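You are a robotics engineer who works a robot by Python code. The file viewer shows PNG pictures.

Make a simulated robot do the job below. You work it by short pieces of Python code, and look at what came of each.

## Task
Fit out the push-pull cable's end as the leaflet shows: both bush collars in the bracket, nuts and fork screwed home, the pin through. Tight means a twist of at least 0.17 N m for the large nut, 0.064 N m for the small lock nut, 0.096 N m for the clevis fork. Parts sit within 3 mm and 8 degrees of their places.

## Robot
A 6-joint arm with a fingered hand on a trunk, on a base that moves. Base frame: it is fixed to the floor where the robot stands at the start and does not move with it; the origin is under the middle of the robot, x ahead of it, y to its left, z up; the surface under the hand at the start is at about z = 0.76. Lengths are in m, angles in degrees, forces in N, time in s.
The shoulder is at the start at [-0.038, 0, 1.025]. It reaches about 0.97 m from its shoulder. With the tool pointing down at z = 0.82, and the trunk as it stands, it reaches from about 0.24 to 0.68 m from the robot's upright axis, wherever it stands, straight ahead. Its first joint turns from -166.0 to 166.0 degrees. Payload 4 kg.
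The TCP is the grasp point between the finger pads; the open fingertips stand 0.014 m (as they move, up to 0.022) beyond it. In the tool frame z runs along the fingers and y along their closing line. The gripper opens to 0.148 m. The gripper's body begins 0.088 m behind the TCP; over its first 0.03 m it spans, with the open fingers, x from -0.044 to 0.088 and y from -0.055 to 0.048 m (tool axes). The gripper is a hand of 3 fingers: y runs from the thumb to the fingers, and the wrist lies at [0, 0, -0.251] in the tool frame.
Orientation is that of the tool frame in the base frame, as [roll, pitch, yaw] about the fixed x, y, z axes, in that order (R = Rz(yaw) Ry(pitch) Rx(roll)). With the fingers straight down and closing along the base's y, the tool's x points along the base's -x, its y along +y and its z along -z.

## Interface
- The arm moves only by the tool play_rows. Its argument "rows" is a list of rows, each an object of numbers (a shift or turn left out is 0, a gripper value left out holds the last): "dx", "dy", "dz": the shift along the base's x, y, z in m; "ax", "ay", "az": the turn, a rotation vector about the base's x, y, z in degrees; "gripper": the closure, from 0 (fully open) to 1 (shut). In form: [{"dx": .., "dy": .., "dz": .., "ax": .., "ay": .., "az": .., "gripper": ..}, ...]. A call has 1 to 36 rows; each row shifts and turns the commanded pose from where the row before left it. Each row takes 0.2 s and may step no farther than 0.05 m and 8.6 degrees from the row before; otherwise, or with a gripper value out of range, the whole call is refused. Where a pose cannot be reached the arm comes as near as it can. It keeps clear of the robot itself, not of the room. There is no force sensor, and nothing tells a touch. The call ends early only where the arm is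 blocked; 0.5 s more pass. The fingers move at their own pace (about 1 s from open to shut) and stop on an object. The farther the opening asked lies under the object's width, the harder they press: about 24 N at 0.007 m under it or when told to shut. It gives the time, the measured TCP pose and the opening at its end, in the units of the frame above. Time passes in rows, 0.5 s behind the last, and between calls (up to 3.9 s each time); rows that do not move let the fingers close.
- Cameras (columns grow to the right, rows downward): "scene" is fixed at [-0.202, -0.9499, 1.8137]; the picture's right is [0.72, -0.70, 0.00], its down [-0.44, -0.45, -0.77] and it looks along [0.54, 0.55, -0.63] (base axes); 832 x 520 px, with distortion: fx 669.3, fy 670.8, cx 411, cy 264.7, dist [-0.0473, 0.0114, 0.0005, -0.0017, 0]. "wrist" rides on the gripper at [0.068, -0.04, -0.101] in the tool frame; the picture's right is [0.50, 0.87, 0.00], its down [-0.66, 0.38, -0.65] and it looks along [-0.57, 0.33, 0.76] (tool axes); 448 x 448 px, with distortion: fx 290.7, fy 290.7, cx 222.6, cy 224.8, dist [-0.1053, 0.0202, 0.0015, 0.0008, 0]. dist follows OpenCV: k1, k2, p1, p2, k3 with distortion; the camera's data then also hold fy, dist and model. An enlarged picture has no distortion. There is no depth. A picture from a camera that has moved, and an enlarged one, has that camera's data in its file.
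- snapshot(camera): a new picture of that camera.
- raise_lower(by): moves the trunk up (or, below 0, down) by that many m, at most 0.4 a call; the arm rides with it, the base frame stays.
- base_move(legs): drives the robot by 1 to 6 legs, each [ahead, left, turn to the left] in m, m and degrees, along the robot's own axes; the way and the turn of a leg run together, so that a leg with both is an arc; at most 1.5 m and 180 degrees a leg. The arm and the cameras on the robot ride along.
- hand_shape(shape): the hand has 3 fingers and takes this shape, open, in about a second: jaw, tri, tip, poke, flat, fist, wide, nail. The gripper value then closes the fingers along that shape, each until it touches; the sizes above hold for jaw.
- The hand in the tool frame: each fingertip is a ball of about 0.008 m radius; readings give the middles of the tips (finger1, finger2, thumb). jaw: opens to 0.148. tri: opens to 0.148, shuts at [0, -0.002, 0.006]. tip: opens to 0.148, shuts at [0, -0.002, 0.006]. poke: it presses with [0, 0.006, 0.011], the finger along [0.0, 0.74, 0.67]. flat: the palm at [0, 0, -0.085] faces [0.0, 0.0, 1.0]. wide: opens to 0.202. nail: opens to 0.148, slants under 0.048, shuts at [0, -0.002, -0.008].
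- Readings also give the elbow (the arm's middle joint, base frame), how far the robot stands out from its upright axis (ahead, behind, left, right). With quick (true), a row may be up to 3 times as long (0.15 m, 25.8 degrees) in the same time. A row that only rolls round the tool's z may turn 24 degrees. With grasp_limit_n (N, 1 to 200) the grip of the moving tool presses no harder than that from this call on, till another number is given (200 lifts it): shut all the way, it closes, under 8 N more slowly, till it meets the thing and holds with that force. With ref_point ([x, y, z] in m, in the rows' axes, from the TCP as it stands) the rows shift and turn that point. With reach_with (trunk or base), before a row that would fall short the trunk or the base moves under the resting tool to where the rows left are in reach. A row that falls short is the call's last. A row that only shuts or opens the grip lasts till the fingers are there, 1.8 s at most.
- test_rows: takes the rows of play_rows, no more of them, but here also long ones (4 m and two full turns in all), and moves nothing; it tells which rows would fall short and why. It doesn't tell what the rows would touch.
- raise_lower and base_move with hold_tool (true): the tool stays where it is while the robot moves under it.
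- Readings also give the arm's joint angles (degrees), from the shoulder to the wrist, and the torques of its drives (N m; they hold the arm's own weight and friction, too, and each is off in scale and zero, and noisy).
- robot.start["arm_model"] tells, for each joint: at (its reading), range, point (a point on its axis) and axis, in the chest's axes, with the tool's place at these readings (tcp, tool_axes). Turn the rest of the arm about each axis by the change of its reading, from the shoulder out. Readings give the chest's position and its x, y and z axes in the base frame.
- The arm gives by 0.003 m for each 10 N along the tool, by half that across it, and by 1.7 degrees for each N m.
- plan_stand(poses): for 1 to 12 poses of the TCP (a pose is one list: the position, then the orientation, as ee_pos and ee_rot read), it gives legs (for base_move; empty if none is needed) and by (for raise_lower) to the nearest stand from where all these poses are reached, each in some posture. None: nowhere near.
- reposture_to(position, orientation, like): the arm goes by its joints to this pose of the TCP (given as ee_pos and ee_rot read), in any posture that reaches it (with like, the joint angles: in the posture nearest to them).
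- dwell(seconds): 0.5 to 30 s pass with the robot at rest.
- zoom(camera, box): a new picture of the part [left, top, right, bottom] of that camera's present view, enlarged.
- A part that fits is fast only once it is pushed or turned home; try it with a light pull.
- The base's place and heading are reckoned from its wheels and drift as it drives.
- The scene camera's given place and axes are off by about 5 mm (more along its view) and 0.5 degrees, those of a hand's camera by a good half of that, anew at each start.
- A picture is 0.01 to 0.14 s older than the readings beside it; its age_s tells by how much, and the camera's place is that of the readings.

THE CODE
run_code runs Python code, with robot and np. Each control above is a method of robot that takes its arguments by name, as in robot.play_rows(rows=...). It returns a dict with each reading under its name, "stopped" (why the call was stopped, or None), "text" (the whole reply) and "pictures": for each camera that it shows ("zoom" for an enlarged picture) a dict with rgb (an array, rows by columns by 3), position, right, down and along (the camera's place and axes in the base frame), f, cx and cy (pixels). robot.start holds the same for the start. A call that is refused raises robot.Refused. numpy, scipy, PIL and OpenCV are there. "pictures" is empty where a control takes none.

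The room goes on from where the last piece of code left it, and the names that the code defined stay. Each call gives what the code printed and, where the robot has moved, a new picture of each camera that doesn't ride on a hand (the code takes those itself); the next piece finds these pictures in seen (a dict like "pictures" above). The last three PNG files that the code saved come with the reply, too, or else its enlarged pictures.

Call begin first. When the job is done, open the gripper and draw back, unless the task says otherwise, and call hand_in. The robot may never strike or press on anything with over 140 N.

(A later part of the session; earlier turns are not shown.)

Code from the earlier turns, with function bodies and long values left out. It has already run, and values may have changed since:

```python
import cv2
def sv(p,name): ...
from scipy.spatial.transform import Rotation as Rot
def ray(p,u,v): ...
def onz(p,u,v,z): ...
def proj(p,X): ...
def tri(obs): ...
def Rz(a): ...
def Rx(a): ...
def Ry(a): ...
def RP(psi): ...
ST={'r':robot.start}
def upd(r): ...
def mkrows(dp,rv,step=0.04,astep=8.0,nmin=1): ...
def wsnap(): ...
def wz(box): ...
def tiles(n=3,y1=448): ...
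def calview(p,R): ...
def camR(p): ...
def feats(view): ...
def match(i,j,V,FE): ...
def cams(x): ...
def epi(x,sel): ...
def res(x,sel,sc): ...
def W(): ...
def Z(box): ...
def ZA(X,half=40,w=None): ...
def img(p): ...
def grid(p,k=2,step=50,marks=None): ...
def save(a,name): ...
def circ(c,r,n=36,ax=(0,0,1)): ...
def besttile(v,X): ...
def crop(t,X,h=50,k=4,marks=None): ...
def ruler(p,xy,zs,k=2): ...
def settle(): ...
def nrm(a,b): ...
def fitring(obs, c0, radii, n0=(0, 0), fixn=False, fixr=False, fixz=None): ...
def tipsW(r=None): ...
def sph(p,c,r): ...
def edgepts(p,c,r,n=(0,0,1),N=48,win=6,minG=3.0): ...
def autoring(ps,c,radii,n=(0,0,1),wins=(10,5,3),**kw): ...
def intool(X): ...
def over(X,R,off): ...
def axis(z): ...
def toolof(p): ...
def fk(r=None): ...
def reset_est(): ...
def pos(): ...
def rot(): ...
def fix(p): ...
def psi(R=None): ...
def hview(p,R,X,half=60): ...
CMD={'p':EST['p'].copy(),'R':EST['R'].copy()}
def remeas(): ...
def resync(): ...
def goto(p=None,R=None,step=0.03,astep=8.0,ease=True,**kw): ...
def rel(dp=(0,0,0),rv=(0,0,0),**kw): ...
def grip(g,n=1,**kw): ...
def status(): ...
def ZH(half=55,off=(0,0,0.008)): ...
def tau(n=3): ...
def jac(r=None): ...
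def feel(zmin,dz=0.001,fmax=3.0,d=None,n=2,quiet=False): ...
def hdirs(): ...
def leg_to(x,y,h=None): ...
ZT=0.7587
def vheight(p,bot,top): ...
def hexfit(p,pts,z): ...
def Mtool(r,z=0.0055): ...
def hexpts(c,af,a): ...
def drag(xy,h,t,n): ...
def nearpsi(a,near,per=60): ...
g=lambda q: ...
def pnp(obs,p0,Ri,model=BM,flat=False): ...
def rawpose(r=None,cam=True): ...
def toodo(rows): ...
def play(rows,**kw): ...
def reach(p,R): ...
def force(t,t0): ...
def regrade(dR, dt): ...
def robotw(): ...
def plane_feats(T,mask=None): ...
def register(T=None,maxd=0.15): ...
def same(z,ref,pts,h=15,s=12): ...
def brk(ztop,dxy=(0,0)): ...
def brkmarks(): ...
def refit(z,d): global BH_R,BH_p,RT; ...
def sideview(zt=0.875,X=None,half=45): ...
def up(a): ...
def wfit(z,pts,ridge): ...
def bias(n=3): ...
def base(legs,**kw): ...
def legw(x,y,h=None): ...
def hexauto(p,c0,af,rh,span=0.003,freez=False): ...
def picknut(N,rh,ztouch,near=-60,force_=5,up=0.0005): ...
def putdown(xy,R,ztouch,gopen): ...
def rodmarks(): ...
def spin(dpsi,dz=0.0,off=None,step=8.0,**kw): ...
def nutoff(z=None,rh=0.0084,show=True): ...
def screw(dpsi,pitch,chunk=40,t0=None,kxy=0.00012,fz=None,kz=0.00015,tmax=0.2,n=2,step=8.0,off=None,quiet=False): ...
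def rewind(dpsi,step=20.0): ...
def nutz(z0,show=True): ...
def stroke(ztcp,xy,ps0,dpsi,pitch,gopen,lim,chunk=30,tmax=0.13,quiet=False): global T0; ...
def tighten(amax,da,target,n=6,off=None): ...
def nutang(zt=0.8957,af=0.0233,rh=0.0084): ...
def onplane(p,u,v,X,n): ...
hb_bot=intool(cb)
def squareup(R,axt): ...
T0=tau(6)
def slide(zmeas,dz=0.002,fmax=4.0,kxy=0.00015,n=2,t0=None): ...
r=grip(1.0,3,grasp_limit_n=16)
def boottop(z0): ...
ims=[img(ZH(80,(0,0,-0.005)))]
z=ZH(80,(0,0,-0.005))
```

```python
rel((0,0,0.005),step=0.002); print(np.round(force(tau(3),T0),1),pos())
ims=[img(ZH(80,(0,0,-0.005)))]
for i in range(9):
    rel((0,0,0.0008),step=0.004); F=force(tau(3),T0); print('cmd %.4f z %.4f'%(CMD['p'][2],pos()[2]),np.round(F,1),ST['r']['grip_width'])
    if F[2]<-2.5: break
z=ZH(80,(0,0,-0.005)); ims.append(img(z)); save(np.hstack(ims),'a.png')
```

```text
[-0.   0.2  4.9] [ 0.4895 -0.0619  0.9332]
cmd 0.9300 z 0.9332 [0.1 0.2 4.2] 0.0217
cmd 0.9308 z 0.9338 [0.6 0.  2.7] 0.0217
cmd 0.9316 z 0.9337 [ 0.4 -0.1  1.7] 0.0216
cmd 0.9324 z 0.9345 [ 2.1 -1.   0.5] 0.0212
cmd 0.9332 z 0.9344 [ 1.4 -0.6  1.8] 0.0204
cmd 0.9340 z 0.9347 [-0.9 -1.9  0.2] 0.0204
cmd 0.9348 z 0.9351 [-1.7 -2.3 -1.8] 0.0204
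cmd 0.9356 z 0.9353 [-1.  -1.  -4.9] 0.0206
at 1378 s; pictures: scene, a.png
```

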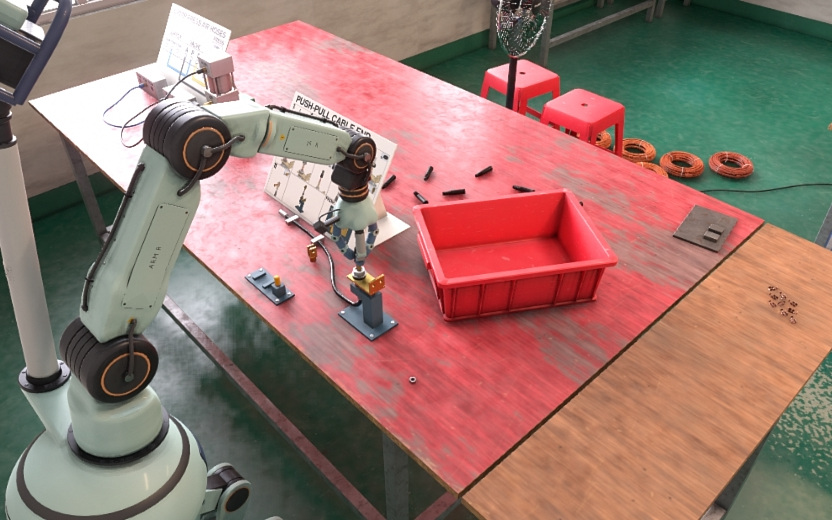

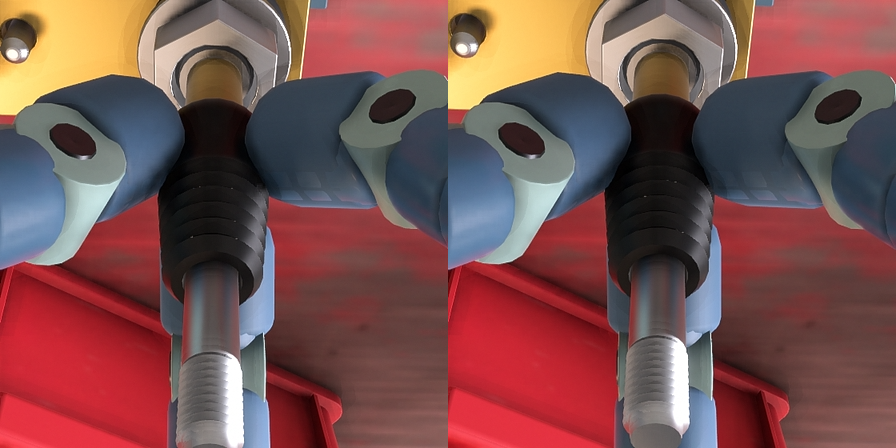

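```python
for i in range(14):
    rel((0,0,-0.0015),step=0.004); F=force(tau(2),T0); print('cmd %.4f z %.4f'%(CMD['p'][2],pos()[2]),np.round(F,1),ST['r']['grip_width'])
    if F[2]>14: break
    if np.linalg.norm(F[:2])>1.5: rel(np.r_[np.clip(F[:2]*0.00012,-0.0004,0.0004),0],step=0.002)
ims=[img(ZH(80,(0,0,-0.005)))]
rel((0,0,0.006),step=0.002); print(np.round(force(tau(3),T0),1),pos())
grip(0.76,3); z=ZH(80,(0,0,-0.005)); ims.append(img(z)); save(np.hstack(ims),'a.png'); status()
c2,n,rr,e=autoring([z],np.r_[pos()[:2]+[0,-0.002],0.953],[0.006],fixn=True,fixr=True,wins=(8,5,3)); print(c2,e)
```

```text
cmd 0.9341 z 0.9348 [-1.3 -0.7 -2.1] 0.0202
cmd 0.9326 z 0.9345 [-2.  -1.6  0.5] 0.0202
cmd 0.9311 z 0.9344 [-1.2 -0.6  2.6] 0.0202
cmd 0.9296 z 0.9346 [-2.2 -1.7  6.7] 0.0206
cmd 0.9281 z 0.9341 [-0.9 -0.2  9. ] 0.021
cmd 0.9266 z 0.9336 [-1.1 -0.4 11.1] 0.0212
cmd 0.9251 z 0.9329 [ 0.1  0.6 14.6] 0.0216
[1.  0.5 2.1] [ 0.4894 -0.0627  0.9341]
t 1387.6 cmd [ 0.4882 -0.0626  0.9311] psi -30.0 err [ 0.2  0.4  2.   0.   0.1 -0. ] grip 0.0361 q7 -58.4 tau [0.25, -17.01, -0.03, -6.59, 0.04, 0.09, -0.05]
[ 0.4883 -0.0632  0.9539] 0.16907464130607672
at 1388 s; pictures: scene, a.png
```

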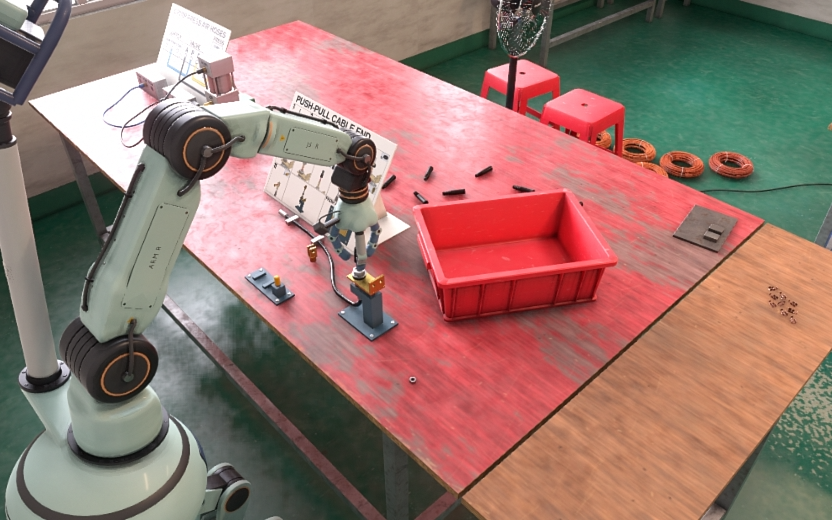

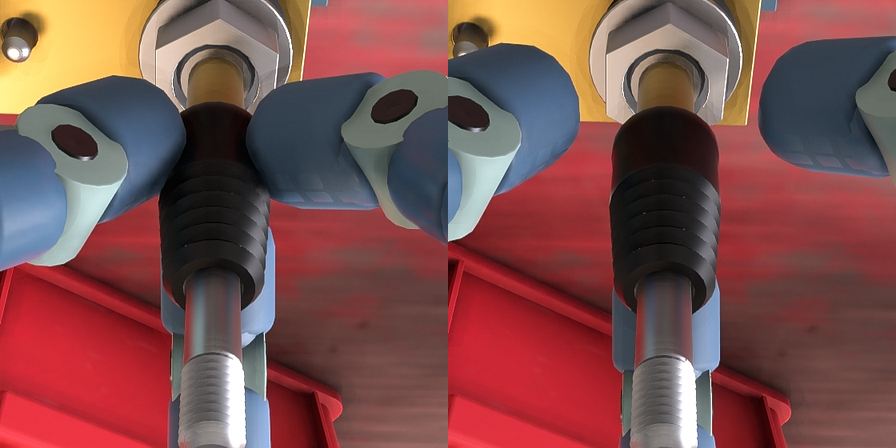

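```python
goto((0.4878,-0.0630,0.96),RP(-30),step=0.01); goto((0.4878,-0.0630,1.03),step=0.02)
grip(0.2,1)
Rs=Rot.from_rotvec([0,-35,0],degrees=True).as_matrix()@RP(-30)
print(Rs@np.array([0,0,1]))
print(reach((0.39,-0.085,0.955),Rs))
goto((0.39,-0.085,1.03),RP(-30)); goto((0.39,-0.085,0.955),Rs,step=0.02,astep=7); status()
w=W(); zs=ZA(axis(0.935),90,w)
save(up(grid(zs,2,0,marks=[axis(z_) for z_ in np.arange(0.88,0.991,0.01)])),'a.png'); save(up(img(w)),'b.png')
```

```text
[ 0.5736  0.     -0.8192]
every row is in reach
t 1395.1 cmd [ 0.39  -0.085  0.955] psi -35.2 err [-0.2  0.3  1.7  0.3  0.   0.2] grip 0.1185 q7 -91.1 tau [0.63, -7.44, 0.03, -6.21, 0.11, -0.49, -0.08]
at 1395 s; pictures: scene, a.png, b.png
```

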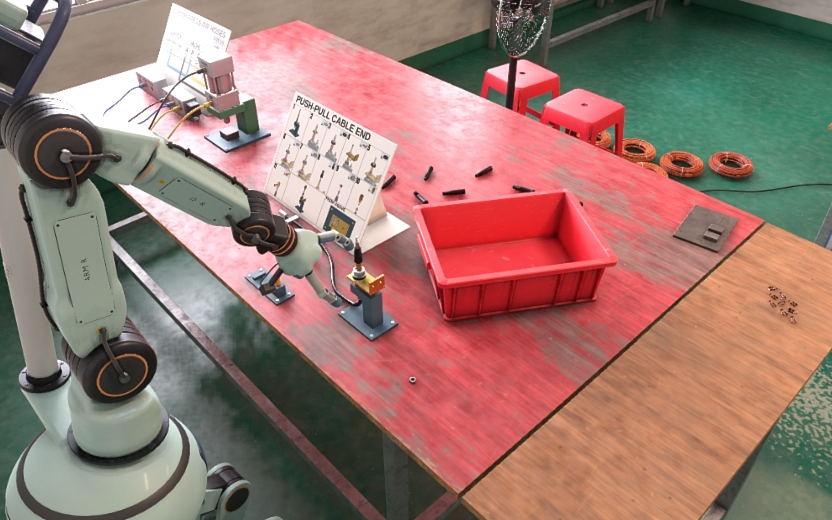

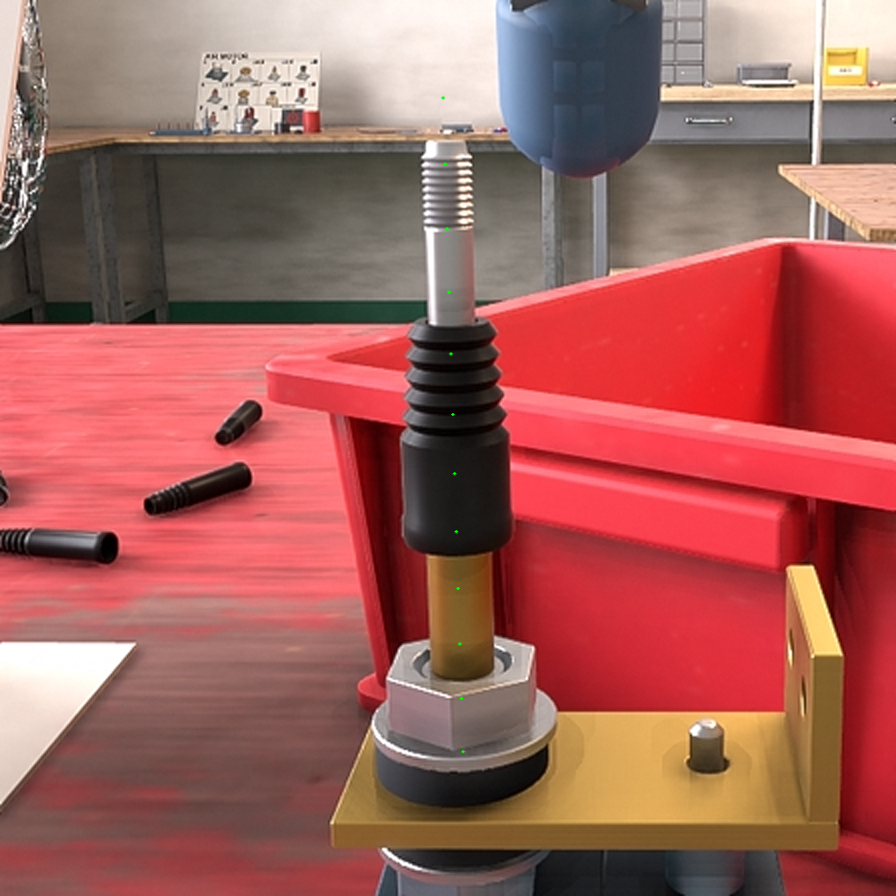

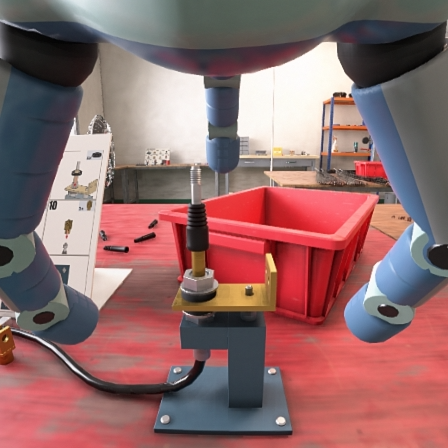

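```python
Rs2=Rot.from_rotvec([0,-20,0],degrees=True).as_matrix()@RP(-30)
goto((0.37,0.05,0.99),Rs,step=0.03); print(reach((0.50,0.33,0.90),Rs2)); goto((0.45,0.25,0.95),Rs2,step=0.035); goto((0.50,0.33,0.90),Rs2,step=0.025); status()
w=W(); save(up(grid(w,2,0)),'a.png')
```

```text
every row is in reach
t 1400.7 cmd [0.5  0.33 0.9 ] psi -31.6 err [-0.3  1.7  0.2  0.1 -0.1  0.2] grip 0.1185 q7 -2.4 tau [-2.03, -21.24, -0.17, -6.63, -0.2, -0.14, 0.03]
at 1401 s; pictures: scene, a.png
```

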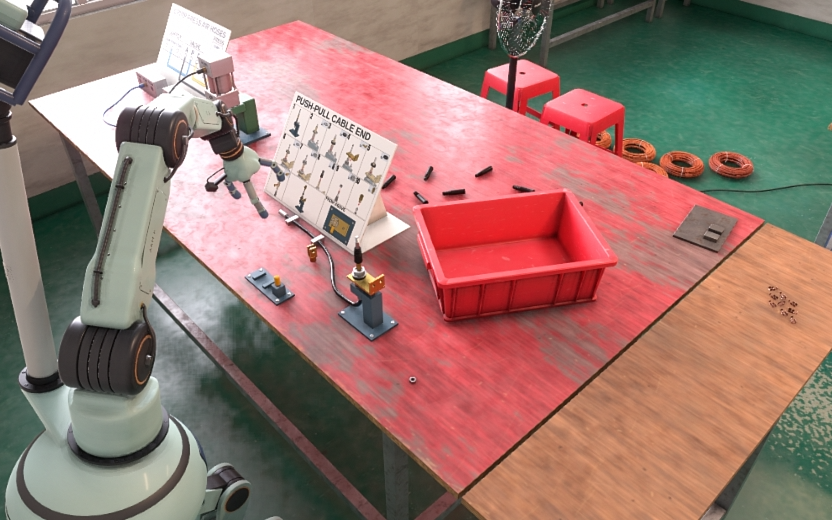

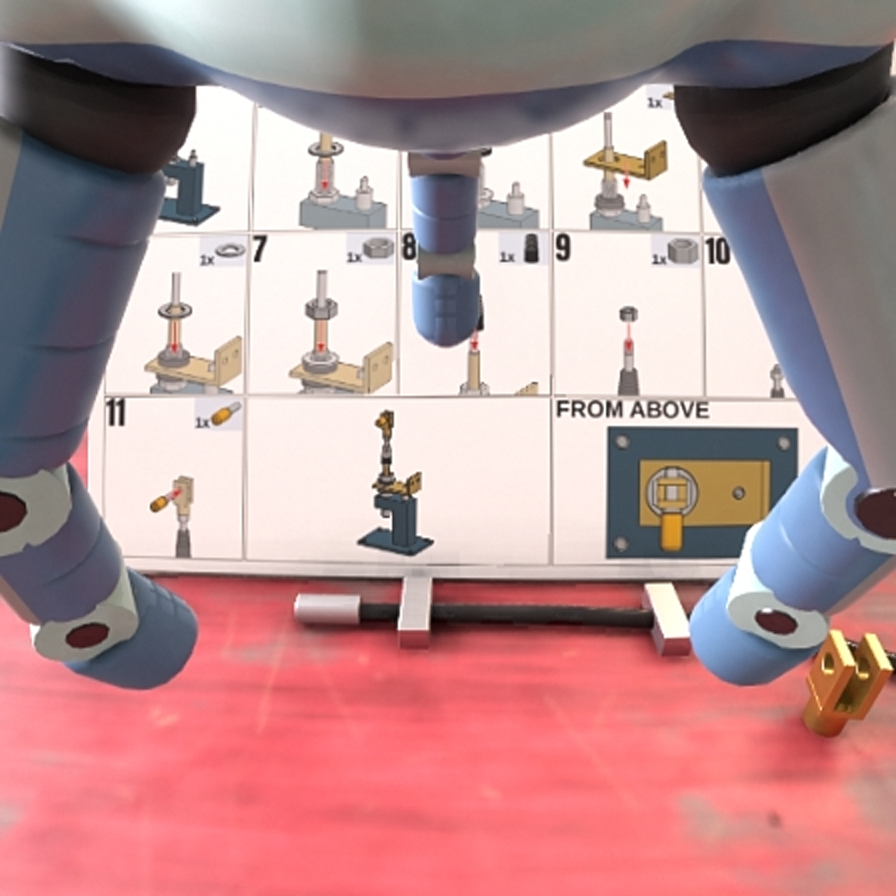

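```python
def zup(u,v,h):  # u,v in the upright 2x picture
    uu=448-u/2; vv=448-v/2
    return up(img(Z([round(uu-h),round(vv-h),round(uu+h),round(vv+h)])))
a=zup(392,465,38); b=zup(628,350,38); c=zup(175,510,38); d=zup(690,492,45)
k=lambda x:cv2.resize(x,None,fx=2,fy=2,interpolation=cv2.INTER_CUBIC)
save(np.hstack([k(a),k(b)]),'a.png'); save(np.hstack([k(c),k(d)]),'b.png')
```

```text
at 1401 s; pictures: a.png, b.png
```

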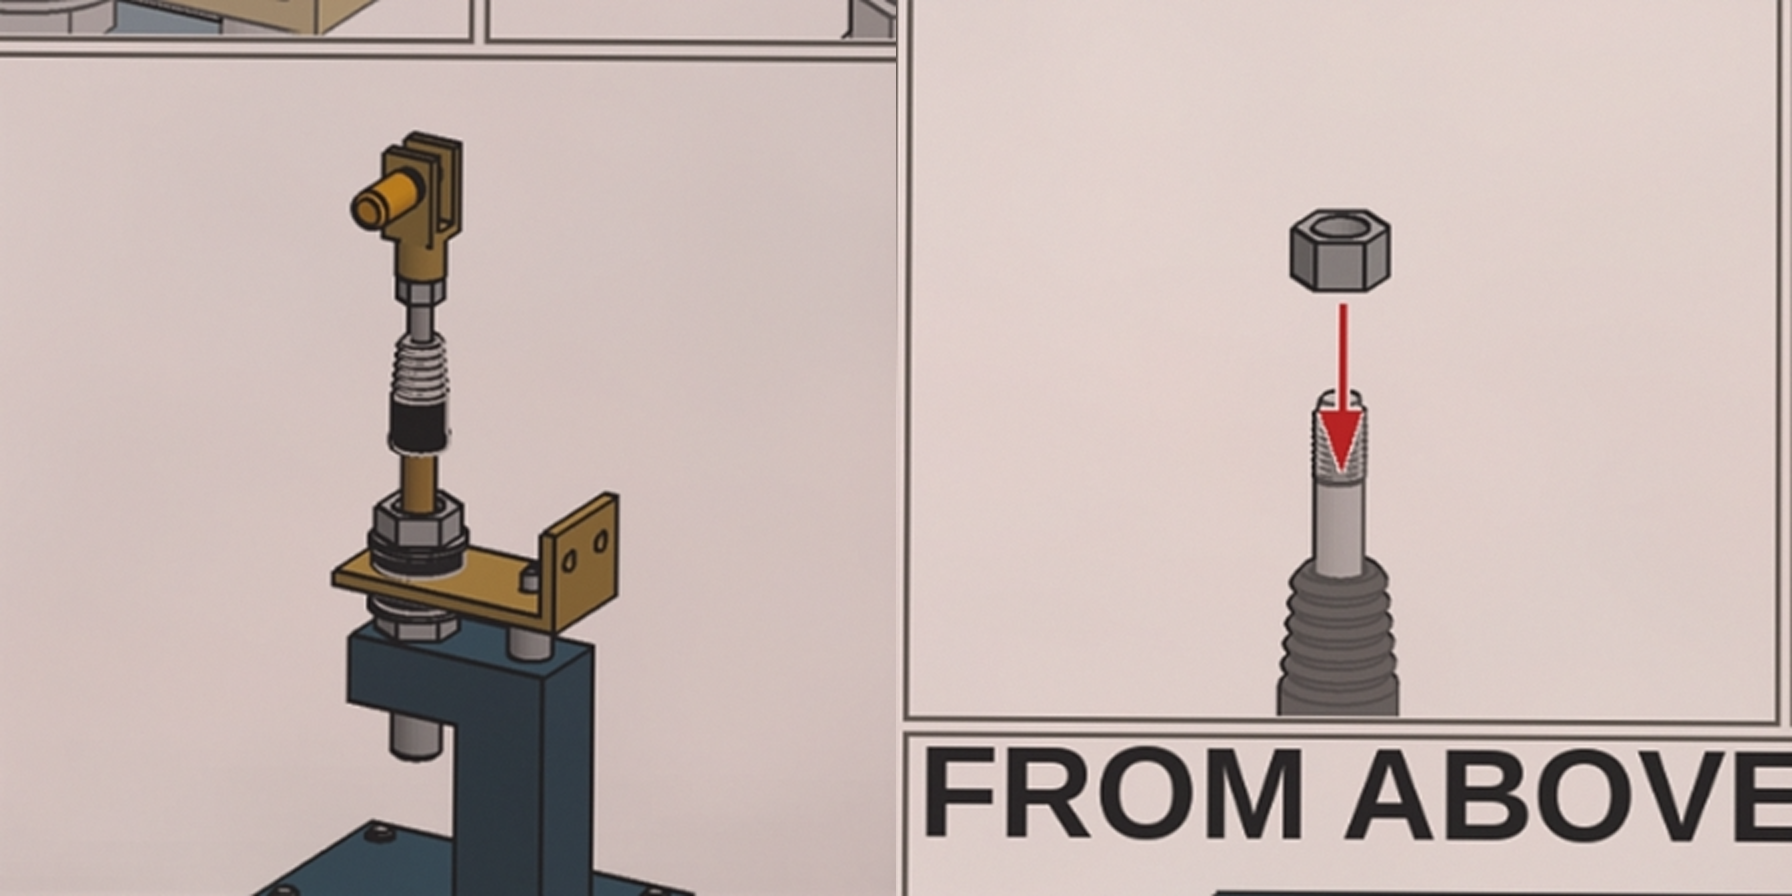

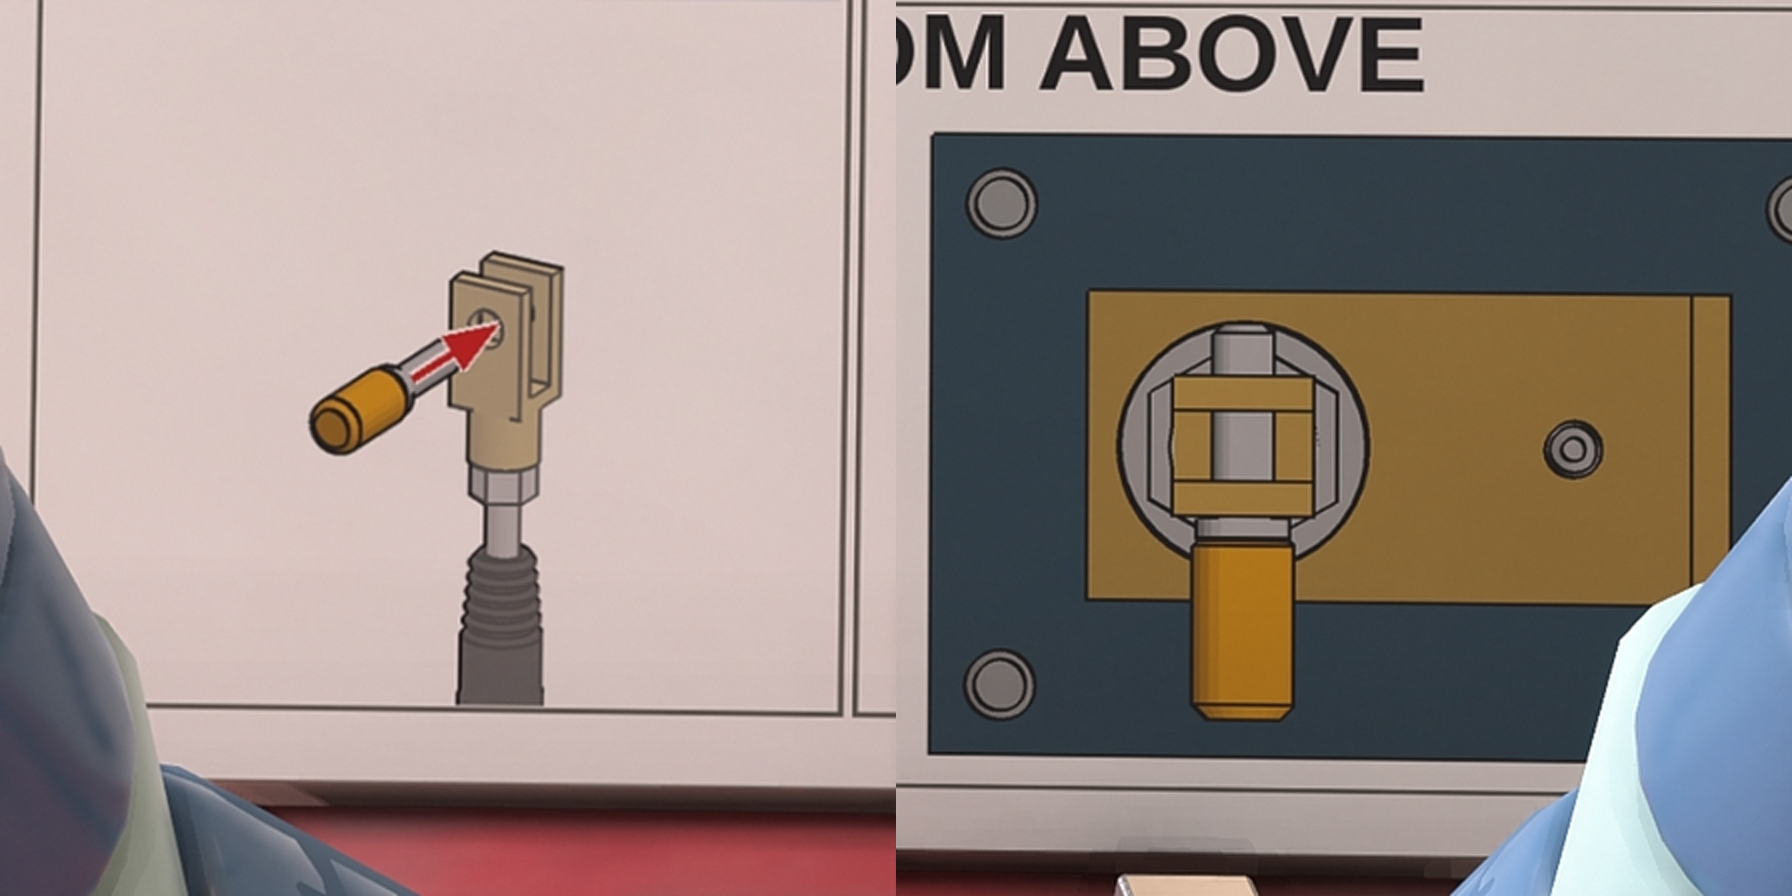

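```python
goto((0.45,0.25,0.98),RP(-30),step=0.035); goto((0.41,0.0,1.04),RP(-30),step=0.045); goto((0.41,-0.22,1.04),RP(-60),step=0.045)
upd(robot.hand_shape(shape='nail')); grip(0.82,2)
goto((0.429,-0.292,0.93),RP(-60),step=0.04); goto((0.429,-0.292,0.81),RP(-60),step=0.025); status()
hS=0.0076
w=W(); z=ZA((0.429,-0.292,ZT+hS),45,w)
N=hexauto(z,np.array([0.429,-0.292,ZT+hS]),0.0126,0.0042,span=0.007); print(N)
save(grid(z,2,50,marks=[hexpts(*N),circ(N[0],0.0042,16)]),'a.png'); sv(w,'b.png')
```

```text
t 1413.0 cmd [ 0.429 -0.292  0.81 ] psi -60.0 err [-1.   1.   1.2  0.1  0.2  0.2] grip 0.0273 q7 -61.1 tau [1.63, -18.62, -0.09, -5.54, 0.06, 0.05, -0.04]
(array([ 0.4318, -0.2874,  0.7663]), 0.0126, np.float64(29.052241253348626))
at 1413 s; pictures: scene, a.png, b.png
```

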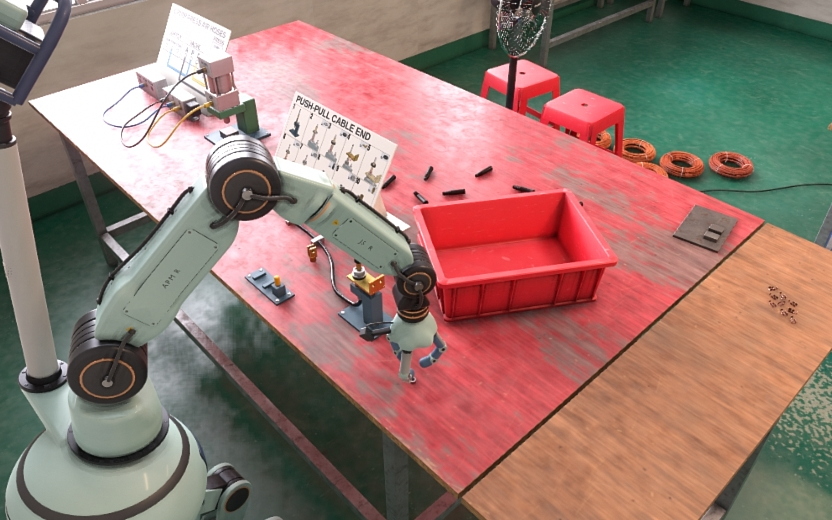

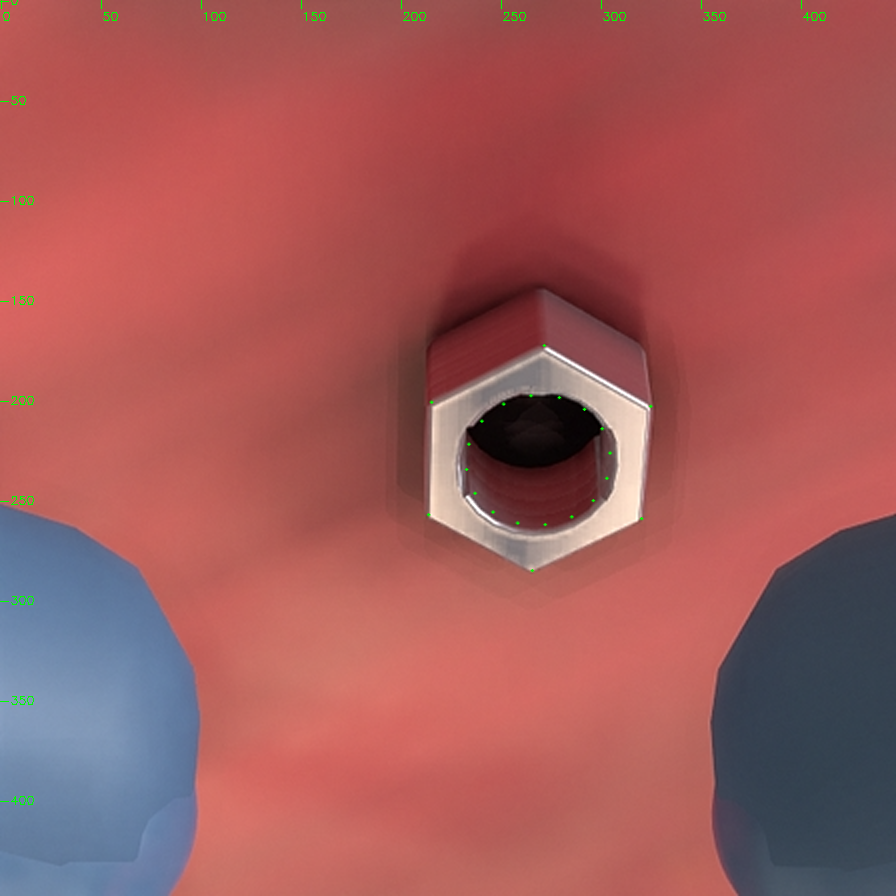

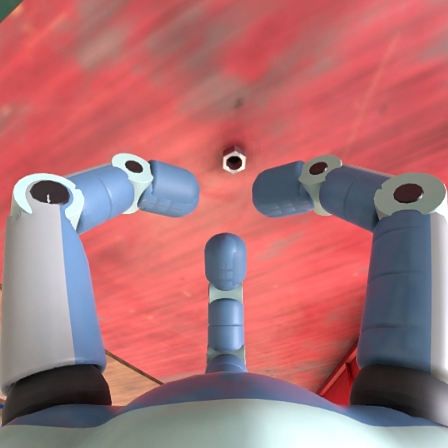

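```python
zg=picknut(N,0.0042,0.7595,near=-35); print('zg',zg)
z=ZH(45,(0,0,-0.004))
Xn=pos()+np.array([0,0,ZT+hS-zg]); N2=hexauto(z,Xn,0.0126,0.0042,span=0.003); print(N2,intool(N2[0]),psi(CMD['R']))
save(grid(z,2,50,marks=[hexpts(*N2),circ(N2[0],0.0042,16)]),'a.png')
```

```text
offset [ 0.5 -0.1 -9.6] psi -30.69356397617301
touch True [ 0.4322 -0.288   0.76  ]
0.0119 [[0.0104, 0.0069, -0.0094], [-0.0107, 0.0063, -0.0089], [0.0008, -0.0138, -0.0088]]
0.0115 [[0.0104, 0.0069, -0.0094], [-0.0113, 0.0059, -0.008], [0.0008, -0.0138, -0.0088]]
zg 0.7593705148688786
(array([ 0.4322, -0.2887,  0.7965]), 0.0126, np.float64(28.816006957423262)) [-0.0011 -0.0001 -0.0069] -30.69356397617297
at 1425 s; pictures: scene, a.png
```

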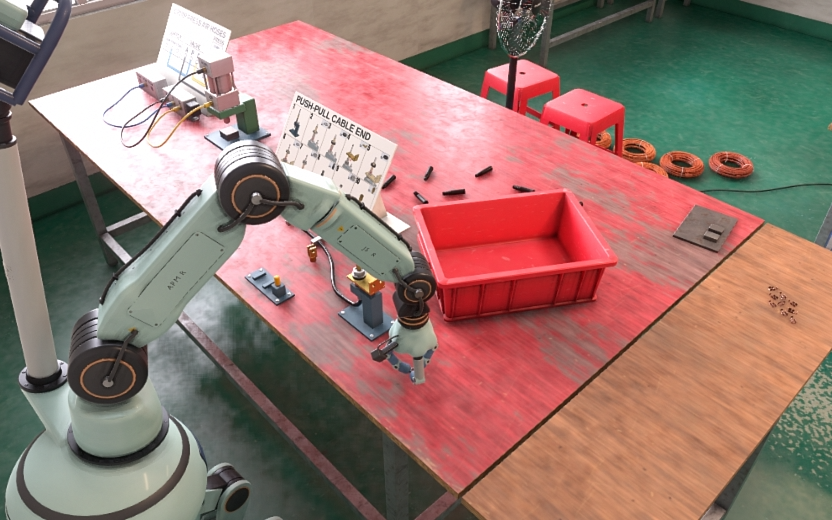

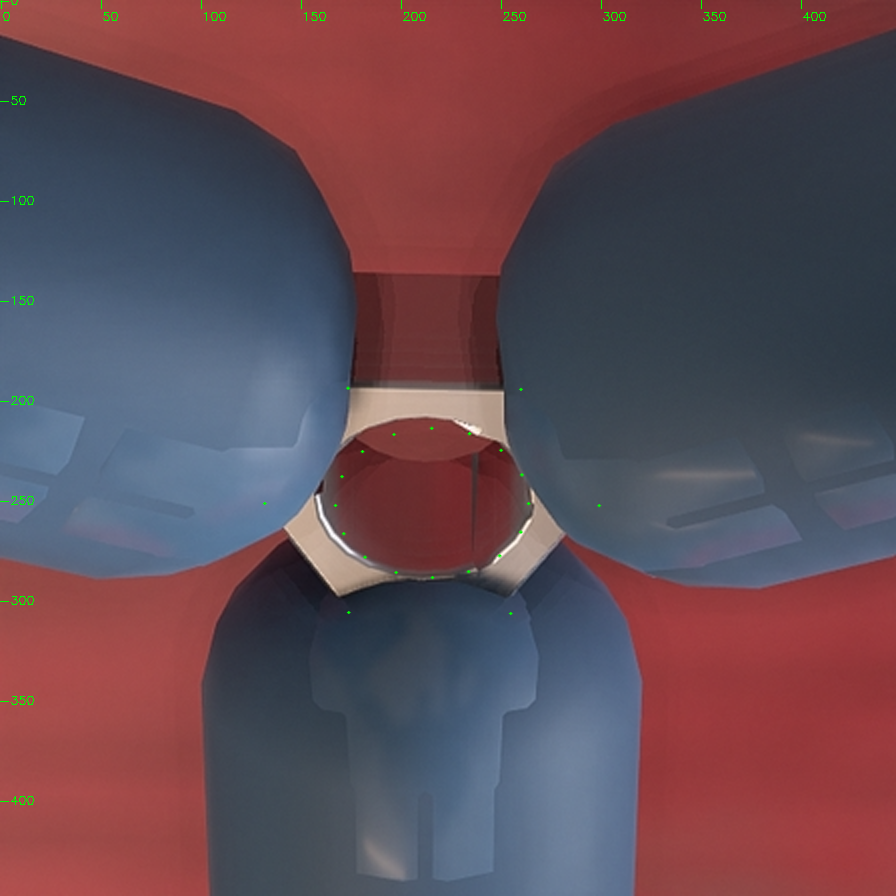

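```python
pts=[(212,208),(190,211),(172,221),(158,245),(165,266),(185,283),(212,289),(240,283),(259,268),(266,249),(255,223),(235,211)]
c,n,rr,e=fitring([(z,0,pts)],N2[0],[0.0046],fixn=True,fixz=N2[0][2]); print(c,rr,e); hs_top=intool(c); print(hs_top)
print(intool(onz(z,213,194,c[2])),intool(onz(z,213,136,c[2]-hS)))
hs_bot=hs_top+[0,0,hS]
goto((0.43,-0.27,0.92),RP(-30),step=0.03); goto((0.45,-0.16,1.02),RP(15),step=0.035)
goto(over(np.r_[0.488,-0.0635,0.9826+0.022],RP(60),hs_bot),RP(60),step=0.03); status()
z=ZA(axis(0.995),50); save(grid(z,2,50,marks=[circ(np.r_[0.488,-0.0635,0.9826],0.003,16),circ(pos()+rot()@hs_top,0.0046,24)]),'a.png')
```

```text
[ 0.4319 -0.289   0.7965] [0.0046] 0.05687570167533666
[-0.001  -0.0005 -0.0069]
[ 0.0042 -0.0034 -0.0069] [ 0.0047 -0.0037  0.0007]
t 1430.4 cmd [ 0.4871 -0.0641  1.0053] psi 60.0 err [-1.   1.2  0.6  0.1  0.1 -0.2] grip 0.0115 q7 -149.1 tau [0.55, -16.66, -0.12, -6.83, 0.03, 0.0, -0.02]
at 1430 s; pictures: scene, a.png
```

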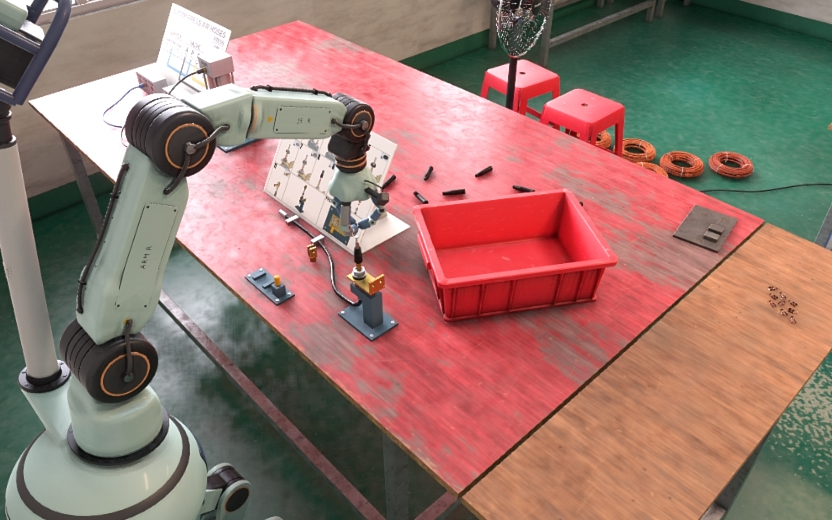

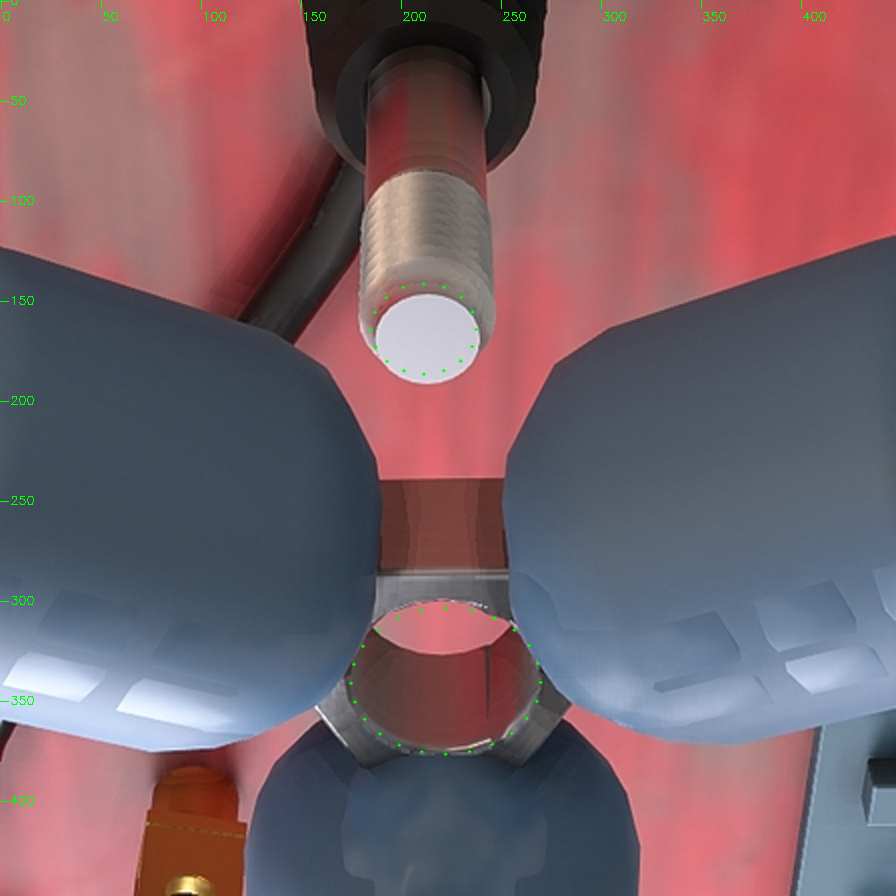

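```python
tipc,n,rr,e=autoring([z],onz(z,213,169,0.9826),[0.003],fixn=True,fixz=0.9826,wins=(4,3,2)); print('tip',tipc,rr,e)
X=pos()+rot()@hs_top
c,n,rr,e=fitring([(z,0,[(221,299),(200,303),(186,313),(174,338),(180,358),(198,372),(222,376),(248,371),(265,357),(270,338),(258,312),(242,302)])],X,[0.0046],fixn=True,fixz=X[2]); hs_top=intool(c); print(hs_top,rr,e)
hs_bot=hs_top+[0,0,hS]
goto(over(np.r_[tipc[:2],0.9826+0.004],RP(60),hs_bot)-bias(1),RP(60),step=0.006); status()
Xb=pos()+rot()@hs_bot; print(Xb-tipc)
z=ZA(axis(0.982),50); save(grid(z,2,50,marks=[circ(np.r_[tipc[:2],0.9826],0.003,16),circ(np.r_[tipc[:2],0.9692],0.004,16),circ(pos()+rot()@hs_top,0.0046,24)]),'a.png')
```

```text
tip [ 0.4878 -0.0628  0.9826] [0.003] 0.02389186338650663
[-0.0008 -0.0006 -0.0069] [0.0048] 0.08560607480865438
t 1431.5 cmd [ 0.4878 -0.0644  0.9867] psi 60.0 err [-0.2  0.6  1.2  0.1  0.1  0.1] grip 0.0112 q7 -149.7 tau [-0.11, -17.11, 0.08, -6.71, 0.07, 0.0, 0.0]
[ 0.0007 -0.0006  0.0046]
at 1432 s; pictures: scene, a.png
```

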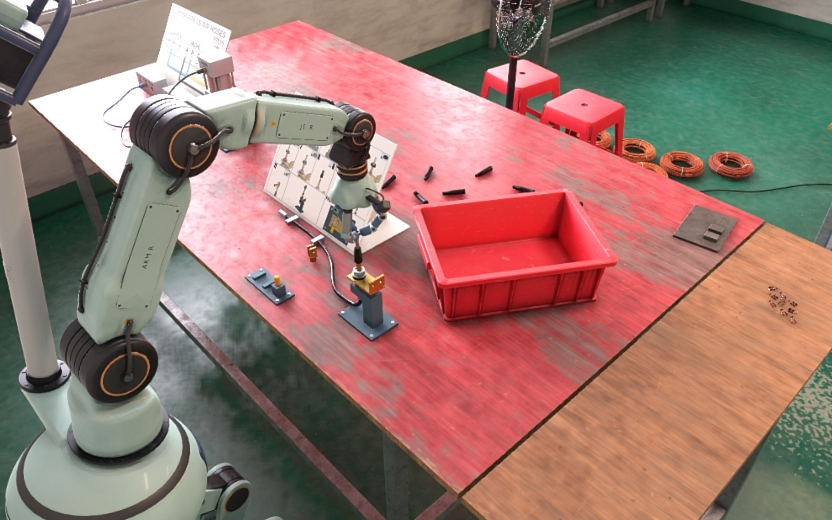

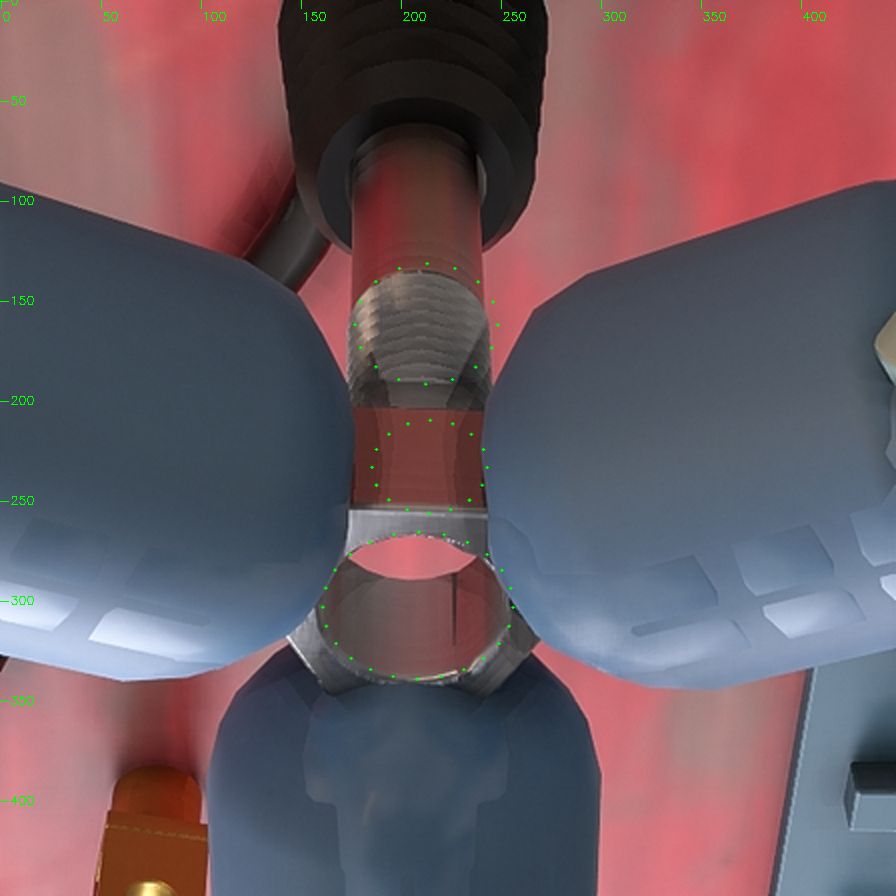

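```python
print(onz(z,209.5,135.5,0.9692)+[0,0.004,0], pos()+rot()@hs_bot)
rel((-0.0005,0.0009,0),step=0.002); status()
T0=tau(6)
print(slide(0.976,dz=0.0008,fmax=1.6,kxy=0.0002))
Xb=pos()+rot()@hs_bot; print(Xb)
z=ZA(axis(0.978),50); save(grid(z,2,50,marks=[circ(np.r_[tipc[:2],0.9826],0.003,16),circ(np.r_[tipc[:2],0.9692],0.004,16),circ(pos()+rot()@hs_top,0.0046,24)]),'a.png')
```

```text
[ 0.4882 -0.0623  0.9692] [ 0.4885 -0.0635  0.9872]
t 1432.0 cmd [ 0.4873 -0.0635  0.9867] psi 60.0 err [-0.6  0.3  1.5  0.2  0.1  0.1] grip 0.0112 q7 -149.6 tau [-0.07, -16.8, 0.08, -6.85, 0.02, 0.0, -0.01]
z 0.9872 xy [ 0.4865 -0.0635] F [-0.1 -0.1  0.2] g 0.0119
z 0.9864 xy [ 0.4862 -0.0628] F [ 0.2 -0.2  0.4] g 0.0117
z 0.9857 xy [ 0.4862 -0.0623] F [-0.2  0.1  0.3] g 0.0117
z 0.9844 xy [ 0.4863 -0.0629] F [-0.1 -0.  -0.2] g 0.0117
z 0.9844 xy [ 0.4865 -0.0629] F [ 0.  -0.1  0. ] g 0.0117
z 0.9841 xy [ 0.4865 -0.0635] F [0.2 0.  0.1] g 0.0117
z 0.9841 xy [ 0.4865 -0.0635] F [-0.1  0.1  0.2] g 0.0117
z 0.9824 xy [ 0.4867 -0.0632] F [-0.  -0.  -0.3] g 0.0117
z 0.9809 xy [ 0.4859 -0.064 ] F [0.8 0.4 0.1] g 0.0112
z 0.9810 xy [ 0.4857 -0.064 ] F [ 0.7  0.4 -0.1] g 0.0112
z 0.9789 xy [ 0.4862 -0.0639] F [0.8 0.3 0.5] g 0.0111
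z 0.9791 xy [ 0.4864 -0.0638] F [0.6 0.1 0.2] g 0.0111
z 0.9783 xy [ 0.4866 -0.0638] F [ 0.3  0.2 -0.5] g 0.0111
z 0.9767 xy [ 0.4864 -0.0634] F [ 0.6  0.4 -0.2] g 0.0111
z 0.9753 xy [ 0.4869 -0.063 ] F [ 0.4  0.6 -0.6] g 0.0113
False
[ 0.4878 -0.0626  0.9746]
at 1446 s; pictures: scene, a.png
```

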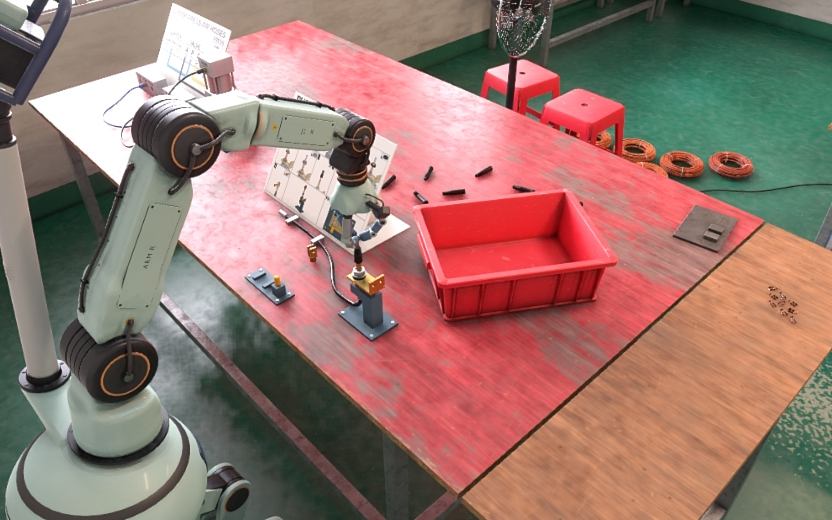

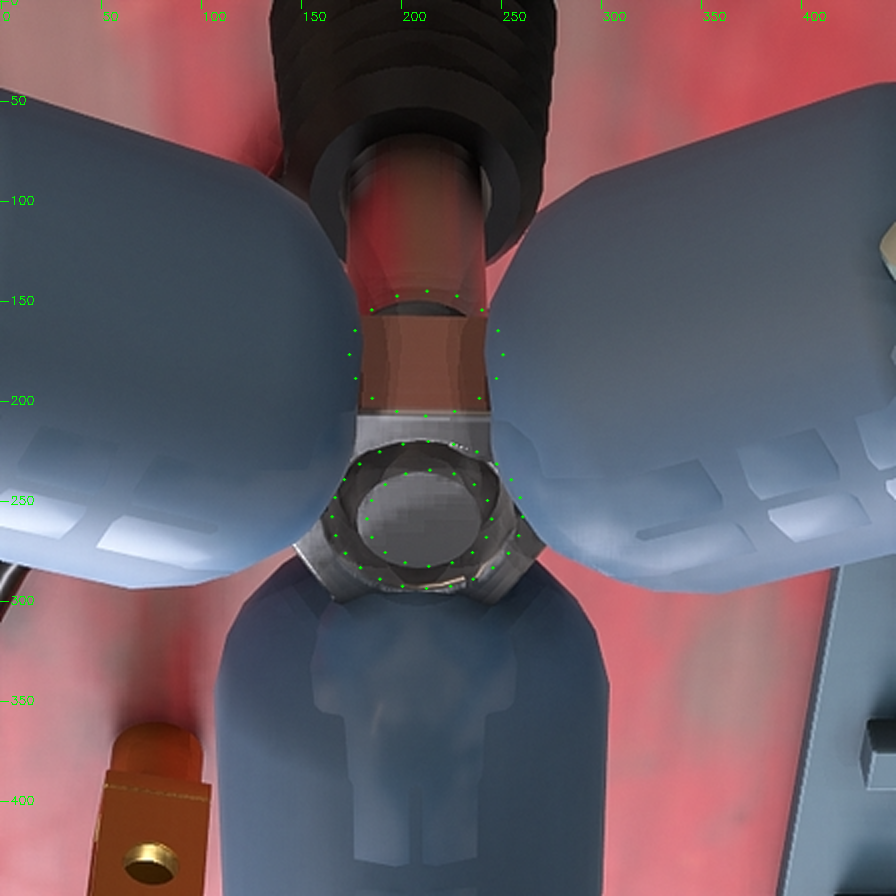

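```python
print(slide(0.9685,dz=0.0007,fmax=1.6,kxy=0.0002))
Xb=pos()+rot()@hs_bot; print(Xb,ST['r']['fingertips'])
z=ZA(axis(0.975),50); save(grid(z,2,50,marks=[circ(np.r_[tipc[:2],0.9826],0.003,16),circ(pos()+rot()@hs_top,0.0046,24)]),'a.png')
```

```text
z 0.9750 xy [ 0.4872 -0.0629] F [0.5 0.6 0.5] g 0.0116
z 0.9745 xy [ 0.487  -0.0628] F [0.8 0.4 0.6] g 0.0116
z 0.9746 xy [ 0.4867 -0.0629] F [2.  1.4 0. ] g 0.0117
z 0.9739 xy [ 0.4867 -0.064 ] F [1.  0.3 1.9] g 0.0117
True
[ 0.4877 -0.0636  0.9732] [[0.0099, 0.0061, -0.009], [-0.0108, 0.0064, -0.0082], [0.0008, -0.0138, -0.0088]]
at 1450 s; pictures: scene, a.png
```

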